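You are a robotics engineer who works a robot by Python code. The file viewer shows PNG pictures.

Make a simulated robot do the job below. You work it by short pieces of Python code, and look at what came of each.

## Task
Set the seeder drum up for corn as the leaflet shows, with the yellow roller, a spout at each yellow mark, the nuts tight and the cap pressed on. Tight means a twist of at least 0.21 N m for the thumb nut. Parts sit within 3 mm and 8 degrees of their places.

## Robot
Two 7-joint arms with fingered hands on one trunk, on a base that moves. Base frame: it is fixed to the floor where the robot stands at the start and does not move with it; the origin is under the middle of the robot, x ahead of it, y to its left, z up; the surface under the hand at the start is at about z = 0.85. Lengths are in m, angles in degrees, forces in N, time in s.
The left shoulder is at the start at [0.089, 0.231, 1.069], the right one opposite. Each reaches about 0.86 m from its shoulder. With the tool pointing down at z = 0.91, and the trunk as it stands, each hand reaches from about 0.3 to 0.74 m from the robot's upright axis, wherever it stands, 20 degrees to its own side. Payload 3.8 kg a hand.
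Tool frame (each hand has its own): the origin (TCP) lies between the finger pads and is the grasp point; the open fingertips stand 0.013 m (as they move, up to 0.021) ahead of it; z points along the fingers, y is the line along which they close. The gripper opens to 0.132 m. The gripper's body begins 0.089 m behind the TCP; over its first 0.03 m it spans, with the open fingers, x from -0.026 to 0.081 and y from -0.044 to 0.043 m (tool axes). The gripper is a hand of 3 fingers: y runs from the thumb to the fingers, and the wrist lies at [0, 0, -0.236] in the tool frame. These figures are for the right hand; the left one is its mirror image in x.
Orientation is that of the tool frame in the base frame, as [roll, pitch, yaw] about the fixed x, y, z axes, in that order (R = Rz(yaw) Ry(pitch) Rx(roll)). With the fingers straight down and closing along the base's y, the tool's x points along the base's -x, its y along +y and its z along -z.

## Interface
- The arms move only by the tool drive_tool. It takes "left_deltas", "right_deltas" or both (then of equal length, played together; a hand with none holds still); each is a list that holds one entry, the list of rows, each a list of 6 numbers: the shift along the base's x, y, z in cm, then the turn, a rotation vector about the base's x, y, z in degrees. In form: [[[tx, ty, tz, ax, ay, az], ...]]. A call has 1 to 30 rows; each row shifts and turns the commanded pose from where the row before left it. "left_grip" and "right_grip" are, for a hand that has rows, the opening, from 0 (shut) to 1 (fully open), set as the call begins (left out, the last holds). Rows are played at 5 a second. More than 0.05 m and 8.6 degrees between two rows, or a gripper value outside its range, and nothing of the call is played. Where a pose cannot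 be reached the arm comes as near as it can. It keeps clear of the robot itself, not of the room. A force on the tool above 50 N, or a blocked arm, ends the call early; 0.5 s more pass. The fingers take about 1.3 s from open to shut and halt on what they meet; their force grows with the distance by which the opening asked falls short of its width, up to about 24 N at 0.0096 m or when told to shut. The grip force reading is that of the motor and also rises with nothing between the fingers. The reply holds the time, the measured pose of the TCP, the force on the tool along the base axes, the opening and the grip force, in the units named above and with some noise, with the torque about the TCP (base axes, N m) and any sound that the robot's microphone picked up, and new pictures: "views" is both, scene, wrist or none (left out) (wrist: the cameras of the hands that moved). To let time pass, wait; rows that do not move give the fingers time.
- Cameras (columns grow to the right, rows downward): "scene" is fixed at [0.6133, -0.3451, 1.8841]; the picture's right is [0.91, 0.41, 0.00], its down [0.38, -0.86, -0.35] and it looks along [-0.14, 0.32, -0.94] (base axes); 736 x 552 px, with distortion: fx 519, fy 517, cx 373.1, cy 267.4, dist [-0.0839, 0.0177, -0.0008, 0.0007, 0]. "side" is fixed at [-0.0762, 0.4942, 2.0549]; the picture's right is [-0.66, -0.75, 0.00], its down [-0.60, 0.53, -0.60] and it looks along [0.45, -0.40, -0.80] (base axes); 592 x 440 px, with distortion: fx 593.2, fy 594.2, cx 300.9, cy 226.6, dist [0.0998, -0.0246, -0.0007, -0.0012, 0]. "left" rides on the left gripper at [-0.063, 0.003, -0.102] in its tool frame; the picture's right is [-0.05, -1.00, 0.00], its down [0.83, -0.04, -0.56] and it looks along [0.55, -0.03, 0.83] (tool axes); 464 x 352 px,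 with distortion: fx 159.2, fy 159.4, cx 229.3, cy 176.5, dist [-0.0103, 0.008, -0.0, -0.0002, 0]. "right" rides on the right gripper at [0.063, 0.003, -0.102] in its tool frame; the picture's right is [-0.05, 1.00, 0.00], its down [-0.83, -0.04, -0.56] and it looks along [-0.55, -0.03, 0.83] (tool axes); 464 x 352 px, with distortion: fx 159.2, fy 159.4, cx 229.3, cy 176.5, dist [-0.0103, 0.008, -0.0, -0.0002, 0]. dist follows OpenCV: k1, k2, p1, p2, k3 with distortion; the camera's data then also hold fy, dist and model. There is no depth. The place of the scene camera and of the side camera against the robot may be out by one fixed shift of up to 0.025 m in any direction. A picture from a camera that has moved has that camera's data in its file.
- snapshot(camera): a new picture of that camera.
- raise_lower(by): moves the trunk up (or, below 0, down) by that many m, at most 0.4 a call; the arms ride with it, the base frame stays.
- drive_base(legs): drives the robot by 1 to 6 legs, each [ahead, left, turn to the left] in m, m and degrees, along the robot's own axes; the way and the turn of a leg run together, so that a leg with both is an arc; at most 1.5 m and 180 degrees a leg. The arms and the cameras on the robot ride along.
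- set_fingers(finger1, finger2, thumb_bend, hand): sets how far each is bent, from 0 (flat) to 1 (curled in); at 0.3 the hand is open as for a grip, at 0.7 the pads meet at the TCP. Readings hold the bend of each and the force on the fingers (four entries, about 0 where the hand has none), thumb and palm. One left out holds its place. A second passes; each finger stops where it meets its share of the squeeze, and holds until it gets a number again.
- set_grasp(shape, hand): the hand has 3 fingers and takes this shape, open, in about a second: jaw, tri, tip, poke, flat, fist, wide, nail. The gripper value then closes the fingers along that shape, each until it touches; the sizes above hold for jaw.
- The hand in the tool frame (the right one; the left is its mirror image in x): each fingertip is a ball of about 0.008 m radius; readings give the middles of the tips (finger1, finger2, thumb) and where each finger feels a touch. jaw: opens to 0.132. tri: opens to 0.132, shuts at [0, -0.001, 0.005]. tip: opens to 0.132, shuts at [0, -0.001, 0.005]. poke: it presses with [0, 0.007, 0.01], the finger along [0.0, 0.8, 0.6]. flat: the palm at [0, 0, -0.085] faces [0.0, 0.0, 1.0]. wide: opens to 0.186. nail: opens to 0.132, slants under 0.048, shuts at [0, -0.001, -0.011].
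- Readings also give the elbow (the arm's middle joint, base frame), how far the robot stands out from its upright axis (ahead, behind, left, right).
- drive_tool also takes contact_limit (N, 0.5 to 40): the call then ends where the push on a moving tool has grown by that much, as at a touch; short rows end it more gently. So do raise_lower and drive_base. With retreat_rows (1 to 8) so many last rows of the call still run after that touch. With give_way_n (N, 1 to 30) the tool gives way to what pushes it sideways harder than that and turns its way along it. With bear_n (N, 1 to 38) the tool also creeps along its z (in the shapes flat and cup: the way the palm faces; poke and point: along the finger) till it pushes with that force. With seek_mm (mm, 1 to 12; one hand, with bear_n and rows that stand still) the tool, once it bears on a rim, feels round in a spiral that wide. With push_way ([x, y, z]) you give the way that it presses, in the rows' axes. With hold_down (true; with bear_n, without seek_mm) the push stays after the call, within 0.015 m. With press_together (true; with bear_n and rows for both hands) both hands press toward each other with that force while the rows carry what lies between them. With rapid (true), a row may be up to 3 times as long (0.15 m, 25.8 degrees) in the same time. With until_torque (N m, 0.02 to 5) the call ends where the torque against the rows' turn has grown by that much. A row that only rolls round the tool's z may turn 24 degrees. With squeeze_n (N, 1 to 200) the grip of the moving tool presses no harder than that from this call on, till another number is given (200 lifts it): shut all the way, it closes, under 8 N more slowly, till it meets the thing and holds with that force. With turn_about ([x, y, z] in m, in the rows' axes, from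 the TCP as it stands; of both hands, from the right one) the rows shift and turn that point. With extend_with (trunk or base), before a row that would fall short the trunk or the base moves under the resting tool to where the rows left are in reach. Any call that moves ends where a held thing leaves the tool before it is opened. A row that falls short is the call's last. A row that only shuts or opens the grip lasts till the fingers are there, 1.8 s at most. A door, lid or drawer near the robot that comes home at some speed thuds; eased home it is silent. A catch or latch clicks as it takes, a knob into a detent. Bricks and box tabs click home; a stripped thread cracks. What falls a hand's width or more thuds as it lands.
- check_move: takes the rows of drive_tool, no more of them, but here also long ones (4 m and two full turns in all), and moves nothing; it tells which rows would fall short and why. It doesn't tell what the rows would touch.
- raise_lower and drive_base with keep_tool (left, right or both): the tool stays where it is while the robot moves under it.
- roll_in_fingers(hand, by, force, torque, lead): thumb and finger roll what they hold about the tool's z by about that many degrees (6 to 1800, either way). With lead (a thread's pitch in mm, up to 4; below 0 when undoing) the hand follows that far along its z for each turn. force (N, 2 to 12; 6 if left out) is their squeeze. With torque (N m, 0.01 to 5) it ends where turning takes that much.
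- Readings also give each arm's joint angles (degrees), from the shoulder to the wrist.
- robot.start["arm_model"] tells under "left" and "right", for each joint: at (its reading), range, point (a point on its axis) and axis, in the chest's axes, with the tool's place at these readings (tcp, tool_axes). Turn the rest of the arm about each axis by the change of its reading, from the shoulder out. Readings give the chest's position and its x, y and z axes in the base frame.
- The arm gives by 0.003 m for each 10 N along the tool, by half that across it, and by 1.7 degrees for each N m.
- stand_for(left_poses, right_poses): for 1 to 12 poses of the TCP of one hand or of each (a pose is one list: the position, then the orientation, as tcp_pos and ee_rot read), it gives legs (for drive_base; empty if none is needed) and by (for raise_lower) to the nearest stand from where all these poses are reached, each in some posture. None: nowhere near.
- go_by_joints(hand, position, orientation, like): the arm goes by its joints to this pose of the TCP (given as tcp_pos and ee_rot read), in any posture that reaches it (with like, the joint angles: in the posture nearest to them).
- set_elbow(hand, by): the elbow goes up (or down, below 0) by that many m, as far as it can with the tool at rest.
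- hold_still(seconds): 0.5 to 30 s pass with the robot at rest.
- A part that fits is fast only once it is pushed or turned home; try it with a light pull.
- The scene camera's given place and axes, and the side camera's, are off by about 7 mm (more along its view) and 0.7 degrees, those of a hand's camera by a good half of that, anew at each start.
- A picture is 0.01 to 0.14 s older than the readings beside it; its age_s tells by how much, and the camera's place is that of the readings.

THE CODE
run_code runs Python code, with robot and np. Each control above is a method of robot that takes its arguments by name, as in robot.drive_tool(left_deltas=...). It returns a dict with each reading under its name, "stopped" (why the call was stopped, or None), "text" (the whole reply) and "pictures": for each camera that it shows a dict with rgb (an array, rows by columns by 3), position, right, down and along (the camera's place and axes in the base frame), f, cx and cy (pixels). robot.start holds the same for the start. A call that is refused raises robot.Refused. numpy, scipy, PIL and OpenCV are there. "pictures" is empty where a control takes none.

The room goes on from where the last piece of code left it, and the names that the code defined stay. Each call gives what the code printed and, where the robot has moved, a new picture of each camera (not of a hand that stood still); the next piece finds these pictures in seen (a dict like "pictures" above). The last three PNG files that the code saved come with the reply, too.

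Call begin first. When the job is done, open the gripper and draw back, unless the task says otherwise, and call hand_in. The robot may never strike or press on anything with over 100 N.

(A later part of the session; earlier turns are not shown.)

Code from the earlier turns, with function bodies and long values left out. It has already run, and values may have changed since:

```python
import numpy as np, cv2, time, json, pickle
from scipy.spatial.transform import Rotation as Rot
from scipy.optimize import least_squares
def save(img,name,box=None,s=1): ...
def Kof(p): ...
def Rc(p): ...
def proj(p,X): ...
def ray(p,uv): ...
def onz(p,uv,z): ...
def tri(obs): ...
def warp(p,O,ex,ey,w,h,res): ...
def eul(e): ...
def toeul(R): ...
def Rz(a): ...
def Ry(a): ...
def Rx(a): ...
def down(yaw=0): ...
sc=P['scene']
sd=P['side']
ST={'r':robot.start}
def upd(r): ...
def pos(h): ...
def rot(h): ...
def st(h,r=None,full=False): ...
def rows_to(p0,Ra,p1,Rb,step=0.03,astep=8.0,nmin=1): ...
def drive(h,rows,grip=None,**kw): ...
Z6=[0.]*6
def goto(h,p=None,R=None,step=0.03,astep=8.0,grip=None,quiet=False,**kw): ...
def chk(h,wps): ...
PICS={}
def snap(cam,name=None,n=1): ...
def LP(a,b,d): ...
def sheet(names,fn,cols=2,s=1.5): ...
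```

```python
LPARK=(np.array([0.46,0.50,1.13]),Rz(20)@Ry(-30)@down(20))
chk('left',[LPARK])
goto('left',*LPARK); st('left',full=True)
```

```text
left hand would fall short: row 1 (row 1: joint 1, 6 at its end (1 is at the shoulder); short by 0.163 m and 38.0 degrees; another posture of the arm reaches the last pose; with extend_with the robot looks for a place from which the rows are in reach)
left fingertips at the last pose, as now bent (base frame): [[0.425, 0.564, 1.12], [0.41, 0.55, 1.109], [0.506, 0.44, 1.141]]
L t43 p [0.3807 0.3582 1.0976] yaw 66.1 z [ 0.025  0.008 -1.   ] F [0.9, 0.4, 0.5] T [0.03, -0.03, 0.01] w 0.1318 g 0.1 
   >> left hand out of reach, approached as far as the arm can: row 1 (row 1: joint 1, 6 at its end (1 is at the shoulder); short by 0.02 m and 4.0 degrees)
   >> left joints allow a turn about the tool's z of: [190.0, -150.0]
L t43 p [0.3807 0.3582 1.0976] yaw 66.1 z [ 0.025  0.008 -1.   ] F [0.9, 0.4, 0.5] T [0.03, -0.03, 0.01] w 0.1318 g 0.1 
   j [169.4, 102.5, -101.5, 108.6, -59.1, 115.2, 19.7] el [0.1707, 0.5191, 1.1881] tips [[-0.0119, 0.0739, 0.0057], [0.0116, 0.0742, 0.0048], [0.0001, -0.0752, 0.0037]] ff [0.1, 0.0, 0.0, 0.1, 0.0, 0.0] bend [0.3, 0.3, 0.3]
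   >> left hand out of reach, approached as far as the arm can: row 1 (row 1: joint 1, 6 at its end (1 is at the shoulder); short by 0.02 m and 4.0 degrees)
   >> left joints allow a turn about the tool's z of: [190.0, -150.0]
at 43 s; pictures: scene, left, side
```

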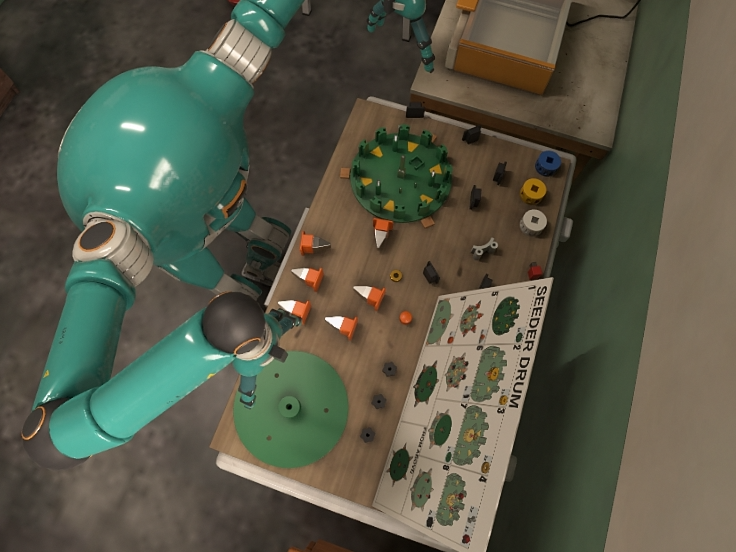

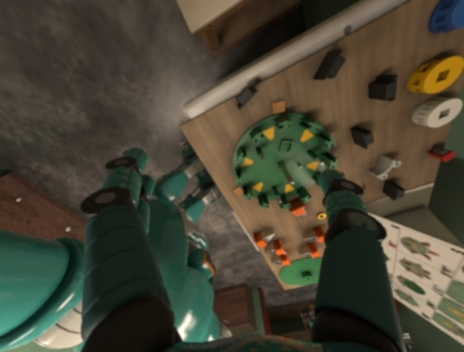

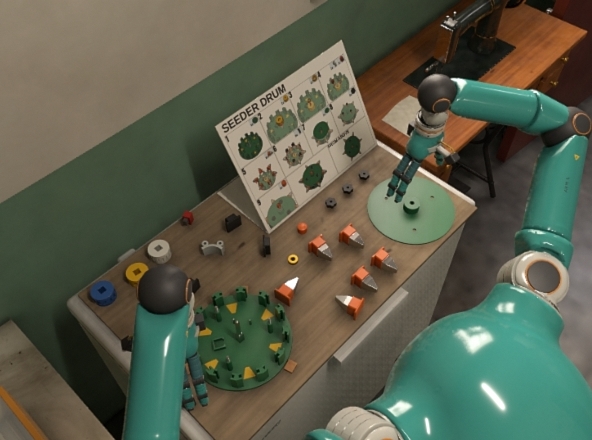

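```python
lib3 = r'''
class Short(Exception): pass
def ok(h,wps,verbose=False):
    p0,Ra=pos(h),rot(h); rows=[]
    for p,R in wps:
        rows+=rows_to(p0,Ra,p,R,9,170); p0=np.asarray(p,float);Ra=R
    r=robot.check_move(**{h+'_deltas':[rows]})
    good=r['text'].startswith('every row')
    if verbose or not good: print(r['text'].split('\n')[0])
    return good
def go(h,p=None,R=None,**kw):
    p=pos(h) if p is None else np.asarray(p,float); R=rot(h) if R is None else R
    if not ok(h,[(p,R)]): raise Short()
    r=goto(h,p,R,**kw)
    if 'out of reach' in r['text']: raise Short()
    return r
AM=robot.start['arm_model']
def fk(h,q,r=None):
    r=r or ST['r']; m=AM[h]
    R=np.eye(3); t=np.zeros(3); pts=[]
    for i in range(7):
        a=np.array(m['axis'][i]);a/=np.linalg.norm(a); c=np.array(m['point'][i])
        pts.append(R@c+t)
        Ri=Rot.from_rotvec(a*np.radians(q[i]-m['at'][i])).as_matrix()
        t=R@(c-Ri@c)+t; R=R@Ri
    C=np.array(r['chest axes']).T; c0=np.array(r['chest position'])
    return C@(R@np.array(m['tcp'])+t)+c0, C@R@np.array(m['tool_axes']).T, np.array(pts)@C.T+c0
def ik(h,p,R,q0=None,w=0.0005,margin=3):
    q0=np.array(ST['r'][h+'_joint angles'] if q0 is None else q0,float); rg=np.array(AM[h]['range'])
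    def f(q):
        pp,RR,_=fk(h,q); return np.r_[(pp-p)*100,Rot.from_matrix(RR@R.T).as_rotvec()*20,(q-q0)*w]
    s=least_squares(f,np.clip(q0,rg[:,0]+margin+.1,rg[:,1]-margin-.1),bounds=(rg[:,0]+margin,rg[:,1]-margin))
    return s.x,np.linalg.norm(s.fun[:6])
def st(h,r=None,full=False):
    r=r or ST['r']
    R=eul(r[h+'_ee_rot'])
    yaw=np.degrees(np.arctan2(-R[0,1],R[1,1]))
    print(h[0].upper(),'t%.0f'%r['time_s'],np.array(r[h+'_tcp_pos']),'yaw %.1f'%yaw,'z',R[:,2].round(3),'F',r[h+'_contact_force'],'T',r[h+'_wrist_torque'],'w',r[h+'_width'],'g',r[h+'_grip_force'],'j',[int(round(a)) for a in r[h+'_joint angles']],('STOP: '+str(r['stopped'])) if r['stopped'] else '')
    if full: print('   el',r[h+'_elbow'],'tips',r[h+'_fingertips'],'ff',r[h+'_finger forces'],'bend',r[h+'_bend'])
    for ln in r['text'].split('\n'):
        k=ln.split(':')[0]
        if 'joints allow a turn' in k: continue
        if k in [a+b for a in('left_','right_') for b in('tcp_pos','ee_rot','contact_force','wrist_torque','width','grip_force','shape','bend','finger forces','fingertips','joint angles','elbow')] or k in('time_s','trunk travel left (down, up)','robot x, y, heading','stands out','chest position','chest axes') or ln.startswith('at '): continue
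        if ln.strip(): print('   >>',ln)
'''
open('lib3.py','w').write(lib3); exec(lib3)
print(fk('left',ST['r']['left_joint angles']))
for tilt in [Rx(30),Rx(25)@Ry(-20)]:
    print(ok('left',[(pos('left')+[0.03,0.03,0],tilt@rot('left')),((0.45,0.52,1.12),tilt@rot('left'))],True))
```

```text
(array([0.3819, 0.3577, 1.0974]), array([[-0.4045, -0.9143,  0.0249],
       [-0.9144,  0.4047,  0.0083],
       [-0.0176, -0.0194, -0.9997]]), array([[0.0652, 0.1736, 1.0384],
       [0.0872, 0.2307, 1.0703],
       [0.106 , 0.3205, 1.101 ],
       [0.1717, 0.5196, 1.1894],
       [0.2456, 0.4826, 1.2452],
       [0.3761, 0.3557, 1.3336],
       [0.3774, 0.3561, 1.2786]]))
left hand would fall short: row 1, 2 (row 1: joint 1, 6 at its end (1 is at the shoulder); short by 0.041 m and 29.0 degrees; another posture of the arm reaches the last pose; with extend_with the robot looks for a place from which the rows are in reach)
False
every row is in reach
True
at 43 s; pictures: scene, side
```

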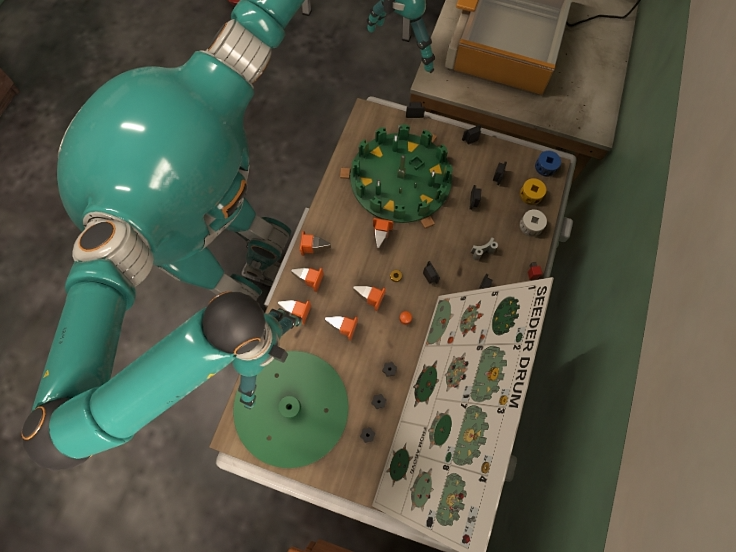

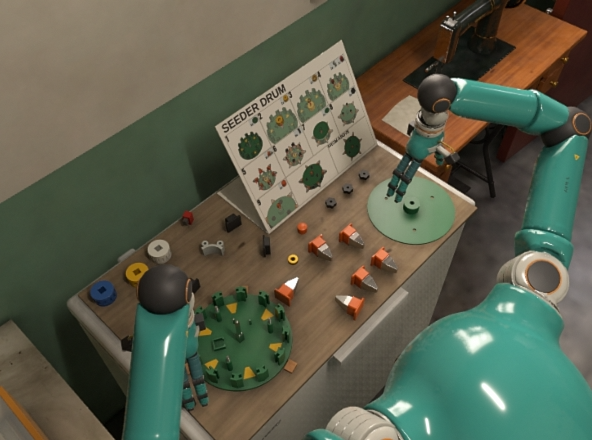

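```python
Rp=tilt@rot('left')
go('left',pos('left')+[0.03,0.03,0],Rp)
LPARK=(np.array([0.45,0.52,1.12]),Rp)
go('left',*LPARK)
go('right',(0.45,0.0,1.03),down(30))
for i,(x,y,z,yaw) in enumerate([(0.46,0.10,1.01,0),(0.44,0.20,1.0,40),(0.45,0.20,1.0,-20),(0.43,0.19,1.0,-90),(0.43,0.2,1.0,95),(0.42,0.2,1.0,150)]):
    try:
        go('right',(x,y,z),down(yaw)) if i!=4 else (go('right',(x,y,z),down(0)),go('right',(x,y,z),down(yaw)))
    except Short: print('short',i)
    snap('right','B%d'%i,4)
sheet(['B%d'%i for i in range(6)],'a.png')
```

```text
L t44 [0.4109 0.3858 1.0989] yaw 59.3 z [ 0.365  0.405 -0.839] F [0.8, -1.4, 1.0] T [-0.01, 0.03, -0.03] w 0.1318 g 0.0 j [169, 103, -98, 126, -85, 115, 19] 
L t45 [0.4516 0.5191 1.1198] yaw 59.2 z [ 0.364  0.401 -0.84 ] F [0.0, 0.3, 0.0] T [0.01, -0.05, -0.01] w 0.1318 g 0.0 j [162, 111, -95, 106, -99, 111, -11] 
R t48 [0.452  0.0017 1.0257] yaw 30.1 z [-0.004 -0.007 -1.   ] F [-0.2, 1.0, 0.3] T [-0.01, -0.03, 0.0] w 0.1319 g 0.0 j [140, 44, -72, 92, 115, -101, -39] 
R t49 [0.4586 0.0989 1.0109] yaw 0.1 z [-0.     0.003 -1.   ] F [-0.5, 1.3, -0.1] T [0.0, -0.02, -0.01] w 0.1319 g 0.0 j [143, 28, -77, 76, 114, -97, -10] 
R t50 [0.4387 0.2002 1.0014] yaw 40.0 z [ 0.     0.002 -1.   ] F [-1.0, 0.2, -0.2] T [-0.01, -0.02, 0.0] w 0.1319 g 0.0 j [145, 8, -74, 54, 109, -99, -51] 
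R t52 [0.4521 0.1993 1.0004] yaw -20.1 z [ 0.003 -0.003 -1.   ] F [-0.5, -1.1, 1.2] T [-0.01, 0.05, 0.0] w 0.1319 g 0.1 j [148, 8, -80, 49, 115, -97, 5] 
R t54 [0.4301 0.1915 1.0022] yaw -90.0 z [ 0.005  0.002 -1.   ] F [1.0, -0.2, 1.0] T [-0.01, 0.0, 0.01] w 0.1319 g 0.1 j [152, 13, -87, 60, 123, -91, 78] 
R t57 [0.4293 0.1997 0.9972] yaw -0.1 z [-0.003  0.    -1.   ] F [-0.1, 0.9, -0.4] T [-0.03, 0.0, 0.01] w 0.1319 g 0.1 j [147, 10, -78, 57, 114, -97, -10] 
R t60 [0.4311 0.1993 1.    ] yaw 95.0 z [ 0.002  0.002 -1.   ] F [-0.3, 0.2, -0.7] T [-0.03, 0.0, -0.01] w 0.1319 g 0.0 j [142, 9, -69, 57, 105, -101, -103] 
R t62 [0.4195 0.1986 0.9993] yaw 150.3 z [-0.001  0.005 -1.   ] F [0.2, 0.6, 1.3] T [-0.03, -0.01, 0.02] w 0.1319 g 0.0 j [141, 8, -67, 59, 103, -102, -156]
at 62 s; pictures: scene, right, left, side, a.png
```

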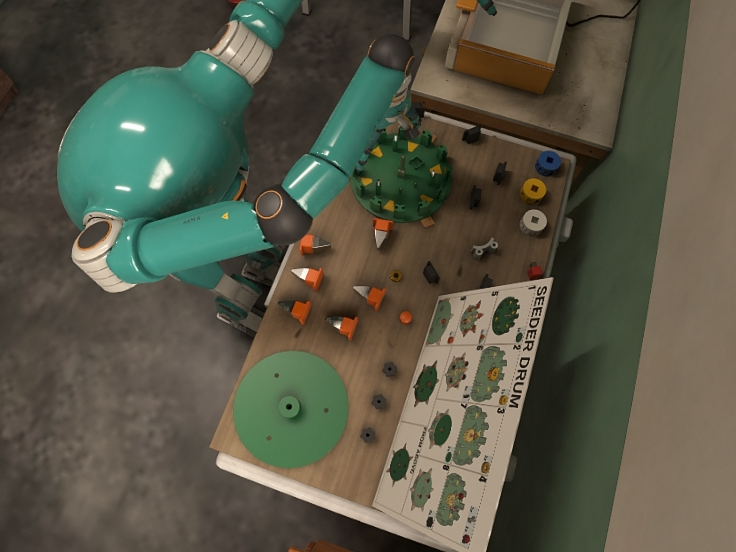

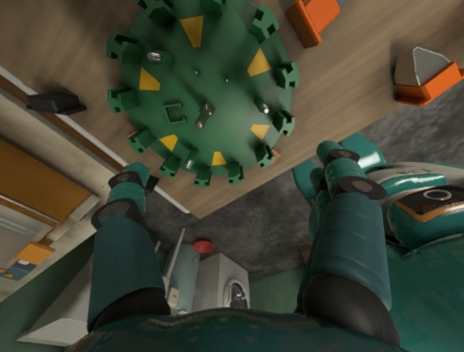

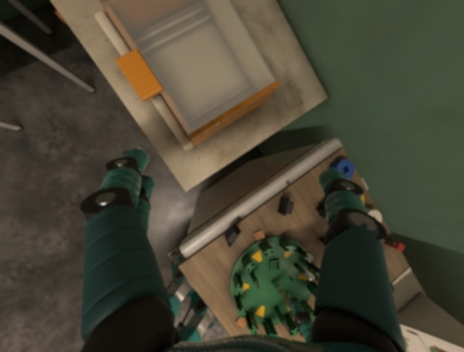

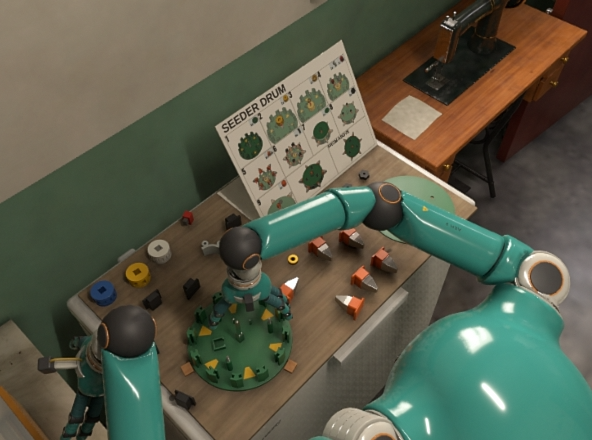

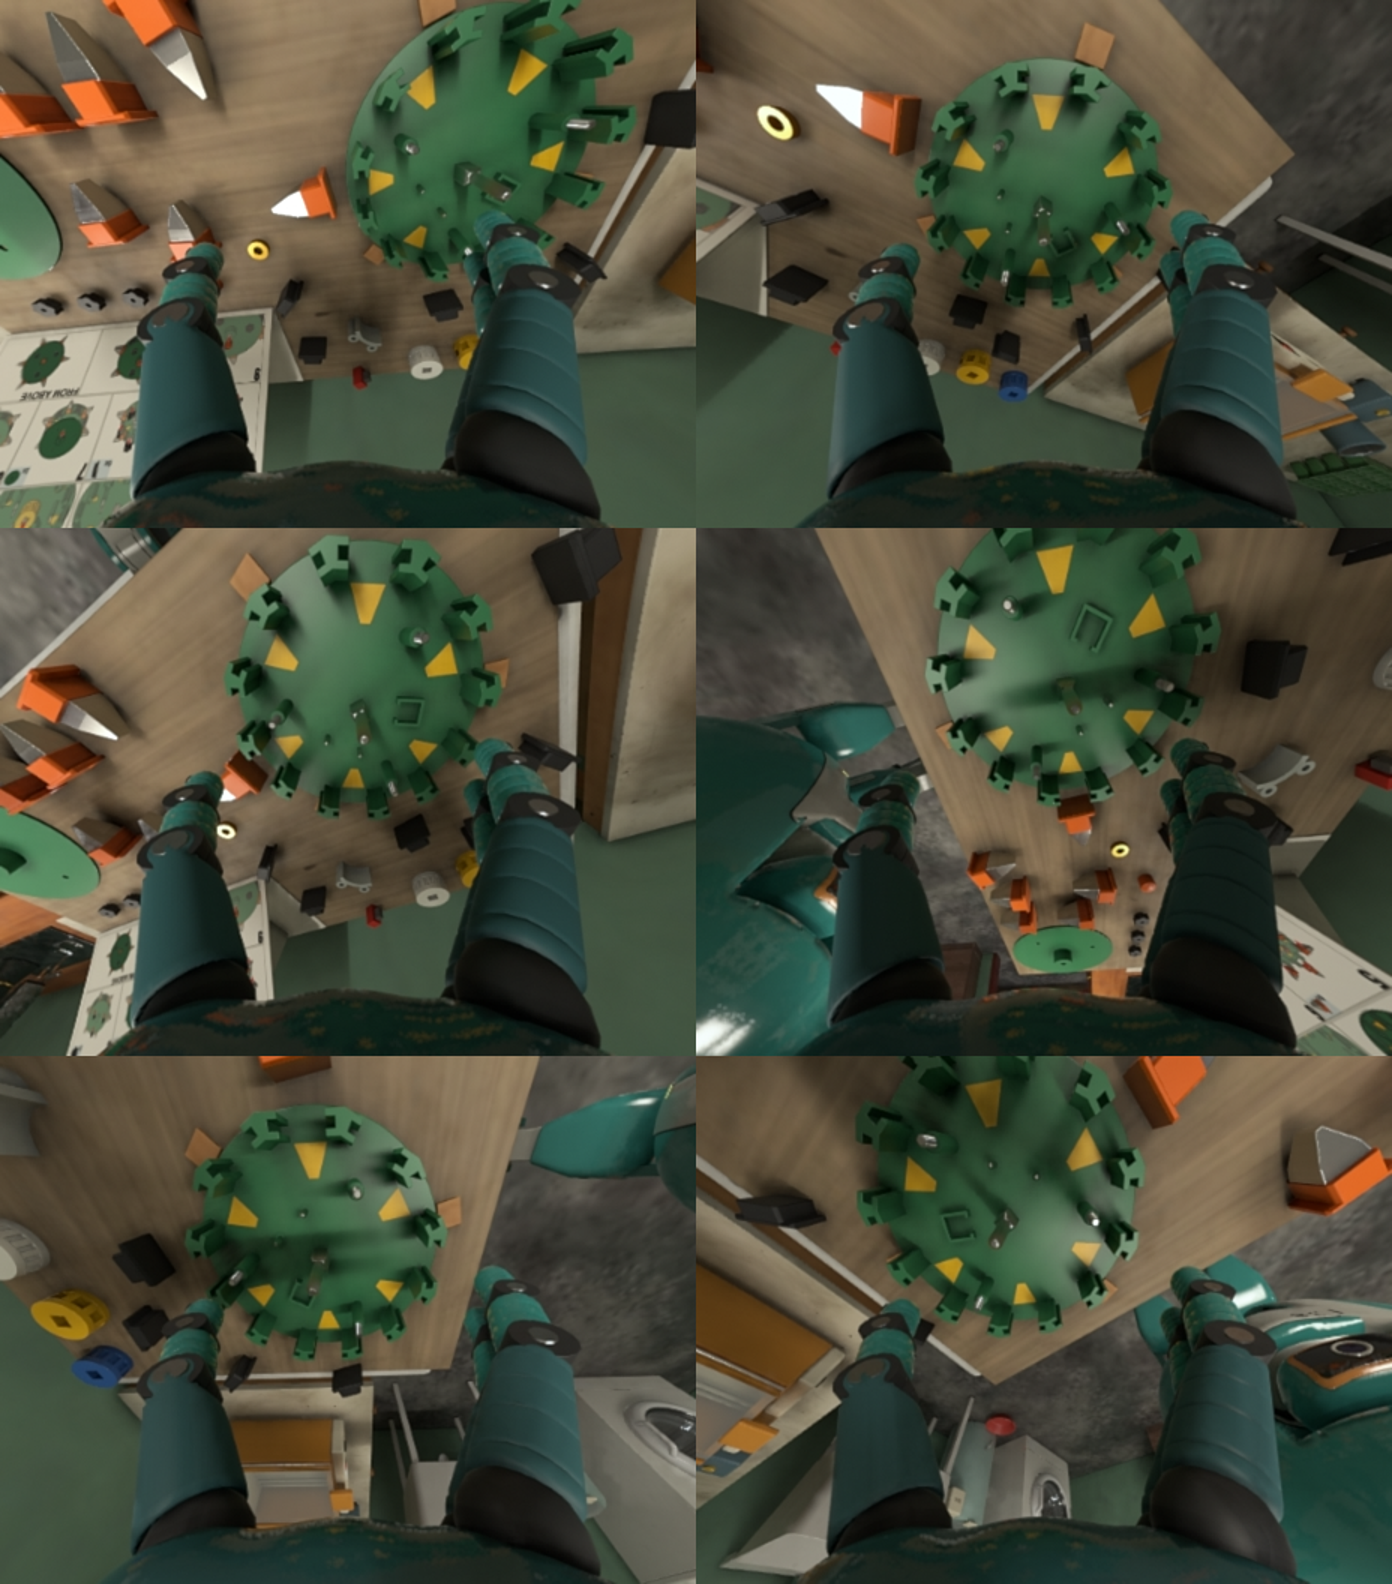

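```python
PICS['S0']=dict(sc,cam='scene'); PICS['D0']=dict(sd,cam='side')
snap('side','D1',4)
EX=np.array([0,-1.,0]); EY=np.array([-1.,0,0])  # top view: up = +x, left = +y
def top(p,c,z,size=0.26,res=0.0004):
    n=int(size/res); return warp(p,(c[0],c[1],z),EX,EY,n,n,res)
def top2w(uv,c,z,size=0.26,res=0.0004):
    n=int(size/res); uv=np.asarray(uv,float)
    return np.array([c[0],c[1],z])+(uv[...,:1]-(n-1)/2)*res*EX+(uv[...,1:2]-(n-1)/2)*res*EY
def marks(p,z,c=(0.435,0.21)):
    im=top(p,c,z).astype(float)
    y=(im[...,0]-im[...,2])/(im[...,1]+20)
    m=((y>0.45)&(im[...,1]>0.62*im[...,0])&(im[...,0]>im[...,1]*0.93)&(im[...,0]-im[...,2]>55)).astype(np.uint8)
    n,lab,stt,cen=cv2.connectedComponentsWithStats(m)
    out={}
    for i in range(1,n):
        X=top2w(cen[i],c,z); d=X[:2]-c; r=np.linalg.norm(d); a=np.degrees(np.arctan2(d[1],d[0]))
        if stt[i,4]*0.16>120 and 0.05<r<0.092:
            k=int(round((a-33)/60))%6
            out[k]=(X,stt[i,4]*0.16,a)
    return out,im
for nm in ['A%d'%i for i in range(8)]+['B%d'%i for i in range(6)]+['S0','D1']:
    o,im=marks(PICS[nm],0.862)
    print(nm,{k:(np.round(v[0][:2]*1000).astype(int).tolist(),int(v[1])) for k,v in sorted(o.items())})
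save(np.vstack([np.hstack([top(PICS[n],(0.435,0.21),0.862) for n in ns]) for ns in (['B1','B2'],['B4','B3'])]),'a.png')
```

```text
A0 {0: ([515, 255], 494), 1: ([440, 291], 539), 2: ([371, 243], 478), 3: ([378, 160], 470), 4: ([454, 125], 515)}
A1 {1: ([438, 301], 585), 2: ([369, 254], 540), 3: ([376, 171], 438), 4: ([451, 135], 496), 5: ([520, 182], 520)}
A2 {2: ([379, 260], 552), 3: ([386, 177], 491), 4: ([462, 141], 516)}
A3 {1: ([438, 301], 570), 2: ([369, 253], 551), 3: ([376, 169], 449), 4: ([452, 133], 488), 5: ([521, 181], 502)}
A4 {1: ([442, 290], 523), 2: ([373, 242], 496), 3: ([380, 159], 475), 4: ([456, 123], 522)}
A5 {1: ([449, 286], 507), 2: ([380, 239], 452), 3: ([387, 155], 523)}
A6 {1: ([457, 294], 537), 2: ([388, 247], 503), 3: ([395, 162], 532), 4: ([471, 126], 534)}
A7 {2: ([386, 256], 514), 3: ([393, 172], 497), 4: ([469, 137], 521)}
B0 {1: ([448, 299], 492), 2: ([380, 253], 469), 3: ([387, 171], 434), 4: ([461, 135], 450)}
B1 {1: ([448, 296], 468), 2: ([381, 250], 456), 3: ([388, 169], 425), 4: ([461, 134], 448)}
B2 {1: ([450, 297], 486), 2: ([381, 250], 449), 3: ([388, 167], 433), 4: ([463, 132], 430)}
B3 {1: ([446, 294], 464), 2: ([378, 247], 385), 3: ([385, 165], 415), 4: ([459, 130], 465)}
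B4 {1: ([448, 298], 488), 2: ([381, 252], 471), 3: ([387, 170], 408), 4: ([461, 135], 447)}
B5 {1: ([446, 297], 480), 2: ([379, 250], 455), 3: ([386, 169], 335), 4: ([459, 133], 432)}
S0 {0: ([493, 275], 360), 3: ([361, 182], 373), 4: ([434, 146], 447), 5: ([500, 195], 324)}
D1 {1: ([451, 284], 379), 2: ([383, 240], 461), 3: ([393, 158], 382), 4: ([464, 124], 428)}
at 62 s; pictures: a.png
```

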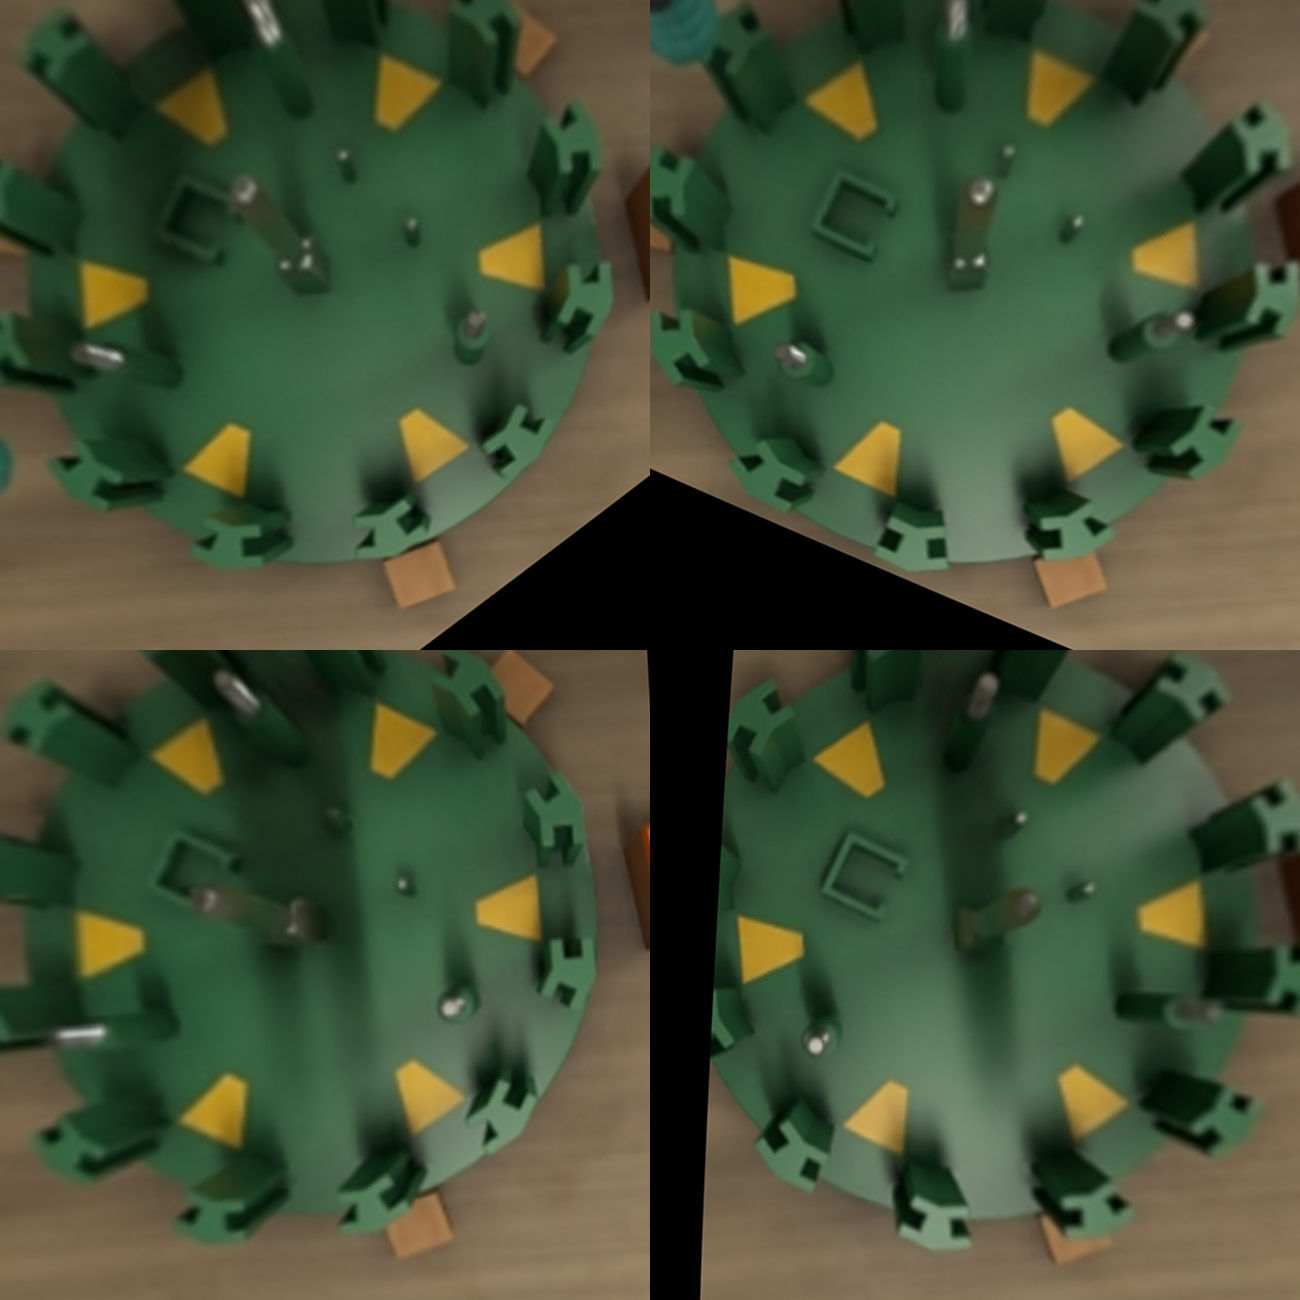

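```python
def marks(p,z,c=(0.453,0.215),size=0.26,res=0.0004):
    im=top(p,c,z,size,res).astype(float)
    s=im[...,0]-im[...,2]
    m=((s>45)&(im[...,1]>0.62*im[...,0])&(im[...,0]>im[...,1]*0.95)&(s/(im[...,1]+20)>0.42)).astype(np.uint8)
    n,lab,stt,cen=cv2.connectedComponentsWithStats(m)
    out={}
    for i in range(1,n):
        X=top2w(cen[i],c,z,size,res); d=X[:2]-c; r=np.linalg.norm(d); a=np.degrees(np.arctan2(d[1],d[0]))
        if stt[i,4]*(res*1e3)**2>200 and 0.06<r<0.105:
            mm=(lab==i).astype(np.uint8); reg=cv2.dilate(mm,np.ones((11,11),np.uint8))>0
            ring=(cv2.dilate(mm,np.ones((17,17),np.uint8))>0)&~reg
            ch=im[...,0]-0.6*im[...,1]
            hi=np.median(ch[cv2.erode(mm,np.ones((9,9),np.uint8))>0]); lo=np.median(ch[ring])
            w=np.clip(((ch-lo)/(hi-lo)-0.3)/0.4,0,1)*reg
            yy,xx=np.mgrid[:w.shape[0],:w.shape[1]]
            X=top2w([(w*xx).sum()/w.sum(),(w*yy).sum()/w.sum()],c,z,size,res)
            out[int(round((a-35)/60))%6]=(X,w.sum()*(res*1e3)**2,a)
    return out
OBS=[]
for nm in ['A%d'%i for i in range(8)]+['B%d'%i for i in range(6)]+['S0','D1']:
    o=marks(PICS[nm],0.865,(0.453,0.215) if nm!='S0' else (0.427,0.228))
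    med=np.median([v[1] for v in o.values()])
    print(nm,{k:int(v[1]) for k,v in sorted(o.items())})
    for k,v in o.items():
        if v[1]>0.93*med and v[1]<1.1*med: OBS.append((nm,'m%d'%k,proj(PICS[nm],v[0])))
def darkc(p,uv,r=4):
    g=p['rgb'].astype(float).sum(2); u,v=uv
    for it in range(4):
        yy,xx=np.mgrid[int(v)-r-2:int(v)+r+3,int(u)-r-2:int(u)+r+3]
        d=np.hypot(xx-u,yy-v); G=g[yy,xx]; m=d<=r
        hi=np.median(G[(d>r-1.2)&m]); lo=G[m].min(); w=np.clip((hi-G)/(hi-lo+1e-6)-0.35,0,1)*m
        u=(w*xx).sum()/w.sum(); v=(w*yy).sum()/w.sum()
    return np.array([u,v])
man={'n1':{'R0':(262,233),'R1':(236,296),'R2':(344,322),'R3':(438,277),'R4':(242,260),'R5':(394,306)},
'n3':{'R0':(149,246),'R2':(252,329),'R3':(332,288),'R4':(128,165),'R5':(342,356)},
'n2':{'R2':(297,326),'R3':(383,283),'R4':(191,218),'R5':(366,333)},
'hA':{'R0':(115,159),'R1':(106,242),'R2':(241,275),'R3':(335,219),'R4':(208,114),'R5':(297,327)},
'hB':{'R1':(40,111),'R2':(226,173),'R3':(351,79),'R4':(336,43)},
'hC':{'R2':(133,219),'R3':(228,144)},
'kn':{'R2':(190,236),'R3':(301,159),'R4':(229,15),'R5':(244,329)}}
for k,d in man.items():
    for nm,uv in d.items():
        OBS.append((nm,k,darkc(PICS[nm],(np.array(uv)+.5)/1.5-.5,{'kn':8,'n':3,'h':5}.get(k if k=='kn' else k[0]))))
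for k,uv in {'n1':(247.3,46),'n2':(199.5,48.7),'n3':(152.3,51)}.items(): OBS.append(('L1',k,darkc(PICS['L1'],uv,5)))
for k,uv in {'n1':(389,369),'n2':(378.5,402),'n3':(367.5,435),'hA':(326,410),'hB':(277,376),'hC':(269,438),'kn':(289,406.5)}.items(): OBS.append(('S0',k,darkc(PICS['S0'],uv,4)))
for k,uv in {'n1':(330.5,201.5),'n2':(347.5,187.5),'n3':(363.8,174),'hA':(386,197),'hB':(415,229.5),'hC':(435,196),'kn':(411.5,205)}.items(): OBS.append(('D0',k,darkc(PICS['D0'],uv,3)))
CAL={k:np.zeros(6) for k in('left','right','scene','side')}
def cor(p,c=None):
    c=CAL[p['cam']] if c is None else c
    R=Rc(p); q=dict(p); q['position']=np.array(p['position'])+R@c[:3]; R2=R@Rot.from_rotvec(c[3:]).as_matrix()
    q['right'],q['down'],q['along']=R2.T; return q
def BA(OBS):
    names=sorted({o[1] for o in OBS}); cams=list(CAL)
    X0=np.array([tri([(PICS[n],uv) for n,k,uv in OBS if k==kk])[0] for kk in names])
    pn=sorted({o[0] for o in OBS})
    def f(x,full=False):
        C={c:x[6*i:6*i+6] for i,c in enumerate(cams)}; X=x[24:].reshape(-1,3)
        Q={n:cor(PICS[n],C[PICS[n]['cam']]) for n in pn}
        r=np.array([proj(Q[n],X[names.index(k)])-uv for n,k,uv in OBS])
        if full: return r,C,X
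        pr=[np.r_[C[c][:3]/(0.005 if c in('left','right') else 0.02),C[c][3:]/0.012]*0.3 for c in cams]
        return np.r_[r.ravel(),np.concatenate(pr)]
    s=least_squares(f,np.r_[np.zeros(24),X0.ravel()],loss='soft_l1',f_scale=0.5,x_scale=0.01)
    r,C,X=f(s.x,True)
    for c in cams: print(c,(C[c][:3]*1000).round(1),np.degrees(C[c][3:]).round(2))
    for n in pn: 
        rr=np.array([x for x,o in zip(r,OBS) if o[0]==n]); print(n,len(rr),rr.mean(0).round(2),np.abs(rr).max().round(2),end=' | ')
    print()
    return C,dict(zip(names,X))
C,LM=BA(OBS); CAL.update(C)
for k,v in LM.items(): print(k,v)
```

```text
A0 {0: 463, 1: 470, 2: 440, 3: 435, 4: 454, 5: 459}
A1 {0: 466, 1: 498, 2: 468, 3: 412, 4: 446, 5: 464}
A2 {0: 471, 1: 503, 2: 472, 3: 448, 4: 451, 5: 484}
A3 {0: 478, 1: 494, 2: 480, 3: 419, 4: 449, 5: 465}
A4 {0: 457, 1: 465, 2: 447, 3: 435, 4: 456, 5: 459}
A5 {0: 443, 1: 453, 2: 420, 3: 451, 4: 476, 5: 465}
A6 {0: 480, 1: 475, 2: 449, 3: 464, 4: 461, 5: 486}
A7 {0: 489, 1: 480, 2: 456, 3: 451, 4: 454, 5: 487}
B0 {1: 445, 2: 431, 3: 410, 4: 415, 5: 437}
B1 {0: 420, 1: 436, 2: 424, 3: 418, 4: 417, 5: 434}
B2 {0: 443, 1: 446, 2: 424, 3: 422, 4: 418, 5: 439}
B3 {0: 439, 1: 436, 2: 404, 3: 409, 4: 433, 5: 430}
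B4 {0: 433, 1: 437, 2: 433, 3: 413, 4: 420, 5: 440}
B5 {0: 432, 1: 436, 2: 423, 3: 387, 4: 421, 5: 437}
S0 {0: 422, 1: 423, 2: 420, 3: 335, 4: 419, 5: 320}
D1 {0: 427, 1: 352, 2: 425, 3: 349, 4: 428, 5: 282}
left [-4.  -3.6 -1. ] [ 0.45 -0.12 -0.09]
right [ 1.2 -4.5 -5.4] [-1.57 -0.17 -0.29]
scene [12.   1.7  1.8] [-0.62  0.36  0.27]
side [5.7 1.2 8.7] [-0.2  -0.43  0.6 ]
A0 6 [0.05 0.59] 0.76 | A1 5 [-0.48 -0.79] 1.1 | A2 6 [ 0.34 -0.54] 1.01 | A3 5 [0.07 0.29] 0.64 | A4 6 [-0.64  1.08] 1.31 | A5 5 [ 0.7  -0.56] 1.27 | A6 6 [0.28 0.16] 0.62 | A7 6 [-0.18 -0.32] 0.55 | B0 5 [0.02 0.68] 0.87 | B1 6 [-0.28  0.38] 0.68 | B2 6 [-0.97 -0.05] 1.35 | B3 6 [ 1.22 -0.72] 1.79 | B4 6 [ 0.25 -0.5 ] 0.76 | B5 5 [-0.02  0.22] 0.58 | D0 7 [ 0.19 -0.02] 4.53 | D1 2 [ 0.04 -0.02] 0.17 | L1 3 [ 0.1  -0.09] 0.52 | R0 3 [-1.01  1.84] 5.26 | R1 3 [0.29 0.42] 0.9 | R2 7 [-0.63 -0.39] 2.7 | R3 7 [ 0.15 -0.53] 2.35 | R4 6 [0.07 0.08] 1.46 | R5 5 [-0.37  2.92] 6.69 | S0 11 [0.02 0.02] 0.62 | 
hA [ 0.5168 -0.3091  0.87  ]
hB [ 0.4006 -0.2887  0.8695]
hC [ 0.4413 -0.4002  0.8684]
kn [ 0.4532 -0.3327  0.8872]
m0 [0.5189 0.2589 0.8725]
m1 [0.4464 0.2931 0.8725]
m2 [0.3812 0.2482 0.8714]
m3 [0.388  0.1681 0.8723]
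m4 [0.4599 0.1344 0.8726]
m5 [0.5256 0.1794 0.8726]
n1 [ 0.5965 -0.1903  0.8817]
n2 [ 0.6025 -0.2549  0.8803]
n3 [ 0.6094 -0.3202  0.8747]
at 62 s; pictures: none, as the robot has not moved
```

```python
for i in range(4):
    r=upd(robot.hold_still(seconds=0.5)); p=snap('right'); 
    o=marks(cor(p),0.8723)
    print(r['time_s'],r['right_tcp_pos'],r['right_ee_rot'],p['position'],p['along'],p['age_s'],o[1][0],o[4][0])
p=PICS['B5']; o=marks(cor(p),0.8723); print(p['tcp'],p['position'],p['along'],o[1][0],o[4][0])
for n in ['A%d'%i for i in range(8)]+['B%d'%i for i in range(6)]:
    p=PICS[n]; print(n,p['R'].T@(p['position']-p['tcp']),p['R'].T@p['along'],p['R'].T@p['right'])
for n,k,uv in OBS:
    e=proj(cor(PICS[n]),LM[k])-uv
    if np.linalg.norm(e)>2: print(n,k,e)
```

```text
62.3 [0.4195, 0.1987, 0.9993] [-179.8, 0.1, -29.8] [0.4732 0.1654 1.1015] [-0.4656  0.3042 -0.8312] 0.026 [0.4469 0.2931 0.8723] [0.4602 0.1337 0.8723]
62.8 [0.4195, 0.1988, 0.9993] [-179.7, 0.1, -29.9] [0.4731 0.1655 1.1015] [-0.4654  0.3043 -0.8312] 0.034 [0.4468 0.2932 0.8723] [0.4602 0.1338 0.8723]
63.3 [0.4195, 0.1987, 0.9993] [-179.7, 0.1, -29.9] [0.4731 0.1654 1.1015] [-0.4655  0.3043 -0.8312] 0.041 [0.4468 0.2931 0.8723] [0.4601 0.1337 0.8723]
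63.8 [0.4195, 0.1987, 0.9993] [-179.7, 0.1, -29.9] [0.4732 0.1654 1.1015] [-0.4654  0.3044 -0.8312] 0.049 [0.4469 0.2931 0.8723] [0.4602 0.1337 0.8723]
[0.4195 0.1986 0.9993] [0.4734 0.1654 1.1014] [-0.4668  0.3034 -0.8308] [0.4471 0.2934 0.8723] [0.4603 0.1339 0.8723]
A0 [-0.0633  0.0025 -0.1026] [ 0.5523 -0.0282  0.8333] [-0.0516 -0.9987  0.0005]
A1 [-0.0622  0.0016 -0.1029] [ 0.5536 -0.0278  0.8324] [-0.0498 -0.9988 -0.0002]
A2 [-0.062   0.0044 -0.1013] [ 0.5551 -0.0282  0.8314] [-0.0528 -0.9986  0.0014]
A3 [-0.0646  0.0039 -0.1033] [ 0.5541 -0.0295  0.8319] [-0.0497 -0.9988 -0.0023]
A4 [-0.0652  0.0015 -0.1033] [ 0.5538 -0.0281  0.8322] [-0.0523 -0.9986  0.0009]
A5 [-0.0623  0.0027 -0.1004] [ 0.5546 -0.0292  0.8316] [-0.0524 -0.9987 -0.0002]
A6 [-0.0638  0.0031 -0.1036] [ 0.5554 -0.0267  0.8312] [-0.0482 -0.9988  0.    ]
A7 [-0.0633  0.0034 -0.1026] [ 0.554  -0.0304  0.8319] [-0.053  -0.9986 -0.0011]
B0 [ 0.063   0.004  -0.1032] [-0.5528 -0.0316  0.8328] [-0.0533  0.9986  0.0024]
B1 [ 0.0626  0.0031 -0.1003] [-0.5537 -0.0287  0.8322] [-0.0498  0.9987  0.0013]
B2 [ 0.0635  0.0043 -0.1032] [-0.5548 -0.0283  0.8315] [-0.0541  0.9985 -0.0022]
B3 [ 0.061   0.0009 -0.1013] [-0.5541 -0.0284  0.832 ] [-0.0535  0.9985 -0.0016]
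B4 [ 0.0631  0.0032 -0.1021] [-0.5551 -0.0295  0.8312] [-0.0524  0.9986  0.0004]
B5 [ 0.0629  0.0018 -0.1023] [-0.5529 -0.0294  0.8328] [-0.0535  0.9986 -0.0002]
R0 n3 [-2.5904  5.2624]
R2 n3 [-2.6964  2.5892]
R3 n3 [ 0.1101 -2.3538]
R5 n3 [1.1626 2.7838]
R5 n2 [0.5518 5.4819]
R5 kn [-4.8481  6.6871]
D0 hA [ 2.0927 -4.5261]
D0 kn [-0.3329  3.9978]
at 64 s; pictures: scene, side
```

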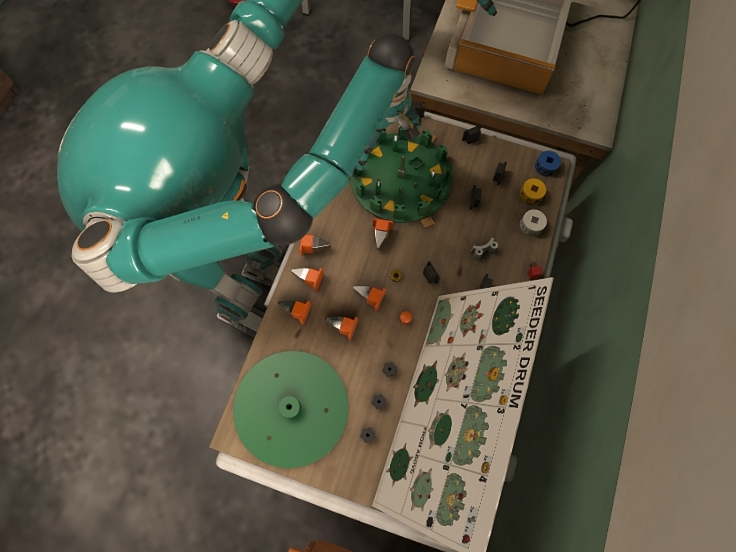

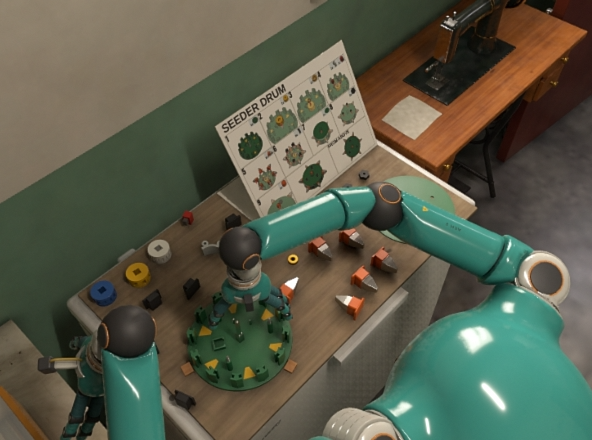

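```python
go('right',(0.44,0.2,1.0),down(40))
def pnp(p,LMs=None):
    o=marks(cor(p),0.8723); q=cor(p)
    d=np.array([v[0]-LM['m%d'%k] for k,v in o.items()]); return d[:,:2].mean(0)*1000
cum=np.zeros(3)
for d in [(0,0,0),(1,0,0),(-1,0,0),(0,1,0),(0,-1,0),(0,0,1),(0,0,-1),(0.2,0,0),(-0.2,0,0),(0,0,0)]:
    r=drive('right',[list(d)+[0,0,0],Z6]); cum+=np.array(d)/100
    p=snap('right',n=2)
    o=marks(p,0.8723); 
    print(d,(pos('right')-cum)*1000,r['right_ee_rot'],(p['position']-cum)*1000,np.round(p['along'],4),'marks px',np.round(proj(p,o[4][0]),2),np.round(proj(p,o[2][0]),2))
```

```text
R t67 [0.44   0.2017 1.0019] yaw 39.9 z [ 0. -0. -1.] F [0.1, 0.4, 0.6] T [-0.03, 0.01, 0.04] w 0.1319 g 0.1 j [145, 8, -74, 52, 109, -100, -52] 
(0, 0, 0) [ 440.4  201.2 1002.6] [-180.0, -0.1, -139.9] [ 390.   163.7 1103. ] [ 0.4432  0.3352 -0.8314] marks px [181.79 103.92] [281.92 108.71]
(1, 0, 0) [ 440.9  202.2 1001.8] [180.0, 0.0, -139.9] [ 388.7  163.6 1104.3] [ 0.4428  0.3356 -0.8315] marks px [185.19  97.66] [287.54 102.82]
(-1, 0, 0) [ 440.2  202.  1001.5] [180.0, 0.0, -139.9] [ 390.2  164.1 1104.4] [ 0.4436  0.3345 -0.8315] marks px [182.01 104.29] [282.35 109.16]
(0, 1, 0) [ 439.2  201.  1002. ] [180.0, 0.0, -139.9] [ 389.3  163.8 1103.8] [ 0.4424  0.3345 -0.8321] marks px [174.72  99.21] [276.79 104.19]
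(0, -1, 0) [ 438.8  201.7 1001.1] [180.0, 0.1, -139.9] [ 390.   165.7 1102.1] [ 0.4431  0.3347 -0.8316] marks px [181.15 103.68] [281.7  108.54]
(0, 0, 1) [ 440.   202.  1001.7] [180.0, 0.0, -139.9] [ 390.4  164.4 1104.2] [ 0.4434  0.3338 -0.8318] marks px [183.3  102.49] [280.1  107.36]
(0, 0, -1) [ 439.4  200.6 1001.5] [-179.9, 0.1, -139.9] [ 389.2  164.9 1104.5] [ 0.4447  0.334  -0.831 ] marks px [181.39 104.48] [281.35 109.37]
(0.2, 0, 0) [ 439.1  200.3 1001.5] [180.0, 0.0, -139.9] [ 388.9  163.  1104.4] [ 0.4426  0.3347 -0.8319] marks px [182.62 103.1 ] [282.95 108.01]
(-0.2, 0, 0) [ 439.2  201.2 1002.2] [180.0, 0.0, -139.9] [ 390.2  162.9 1104.4] [ 0.4436  0.3347 -0.8313] marks px [182.07 103.7 ] [282.29 108.55]
(0, 0, 0) [ 439.1  201.3 1002.3] [180.0, 0.0, -139.9] [ 390.1  162.9 1104.5] [ 0.4436  0.335  -0.8312] marks px [181.93 103.68] [282.07 108.53]
at 73 s; pictures: scene, right, side
```

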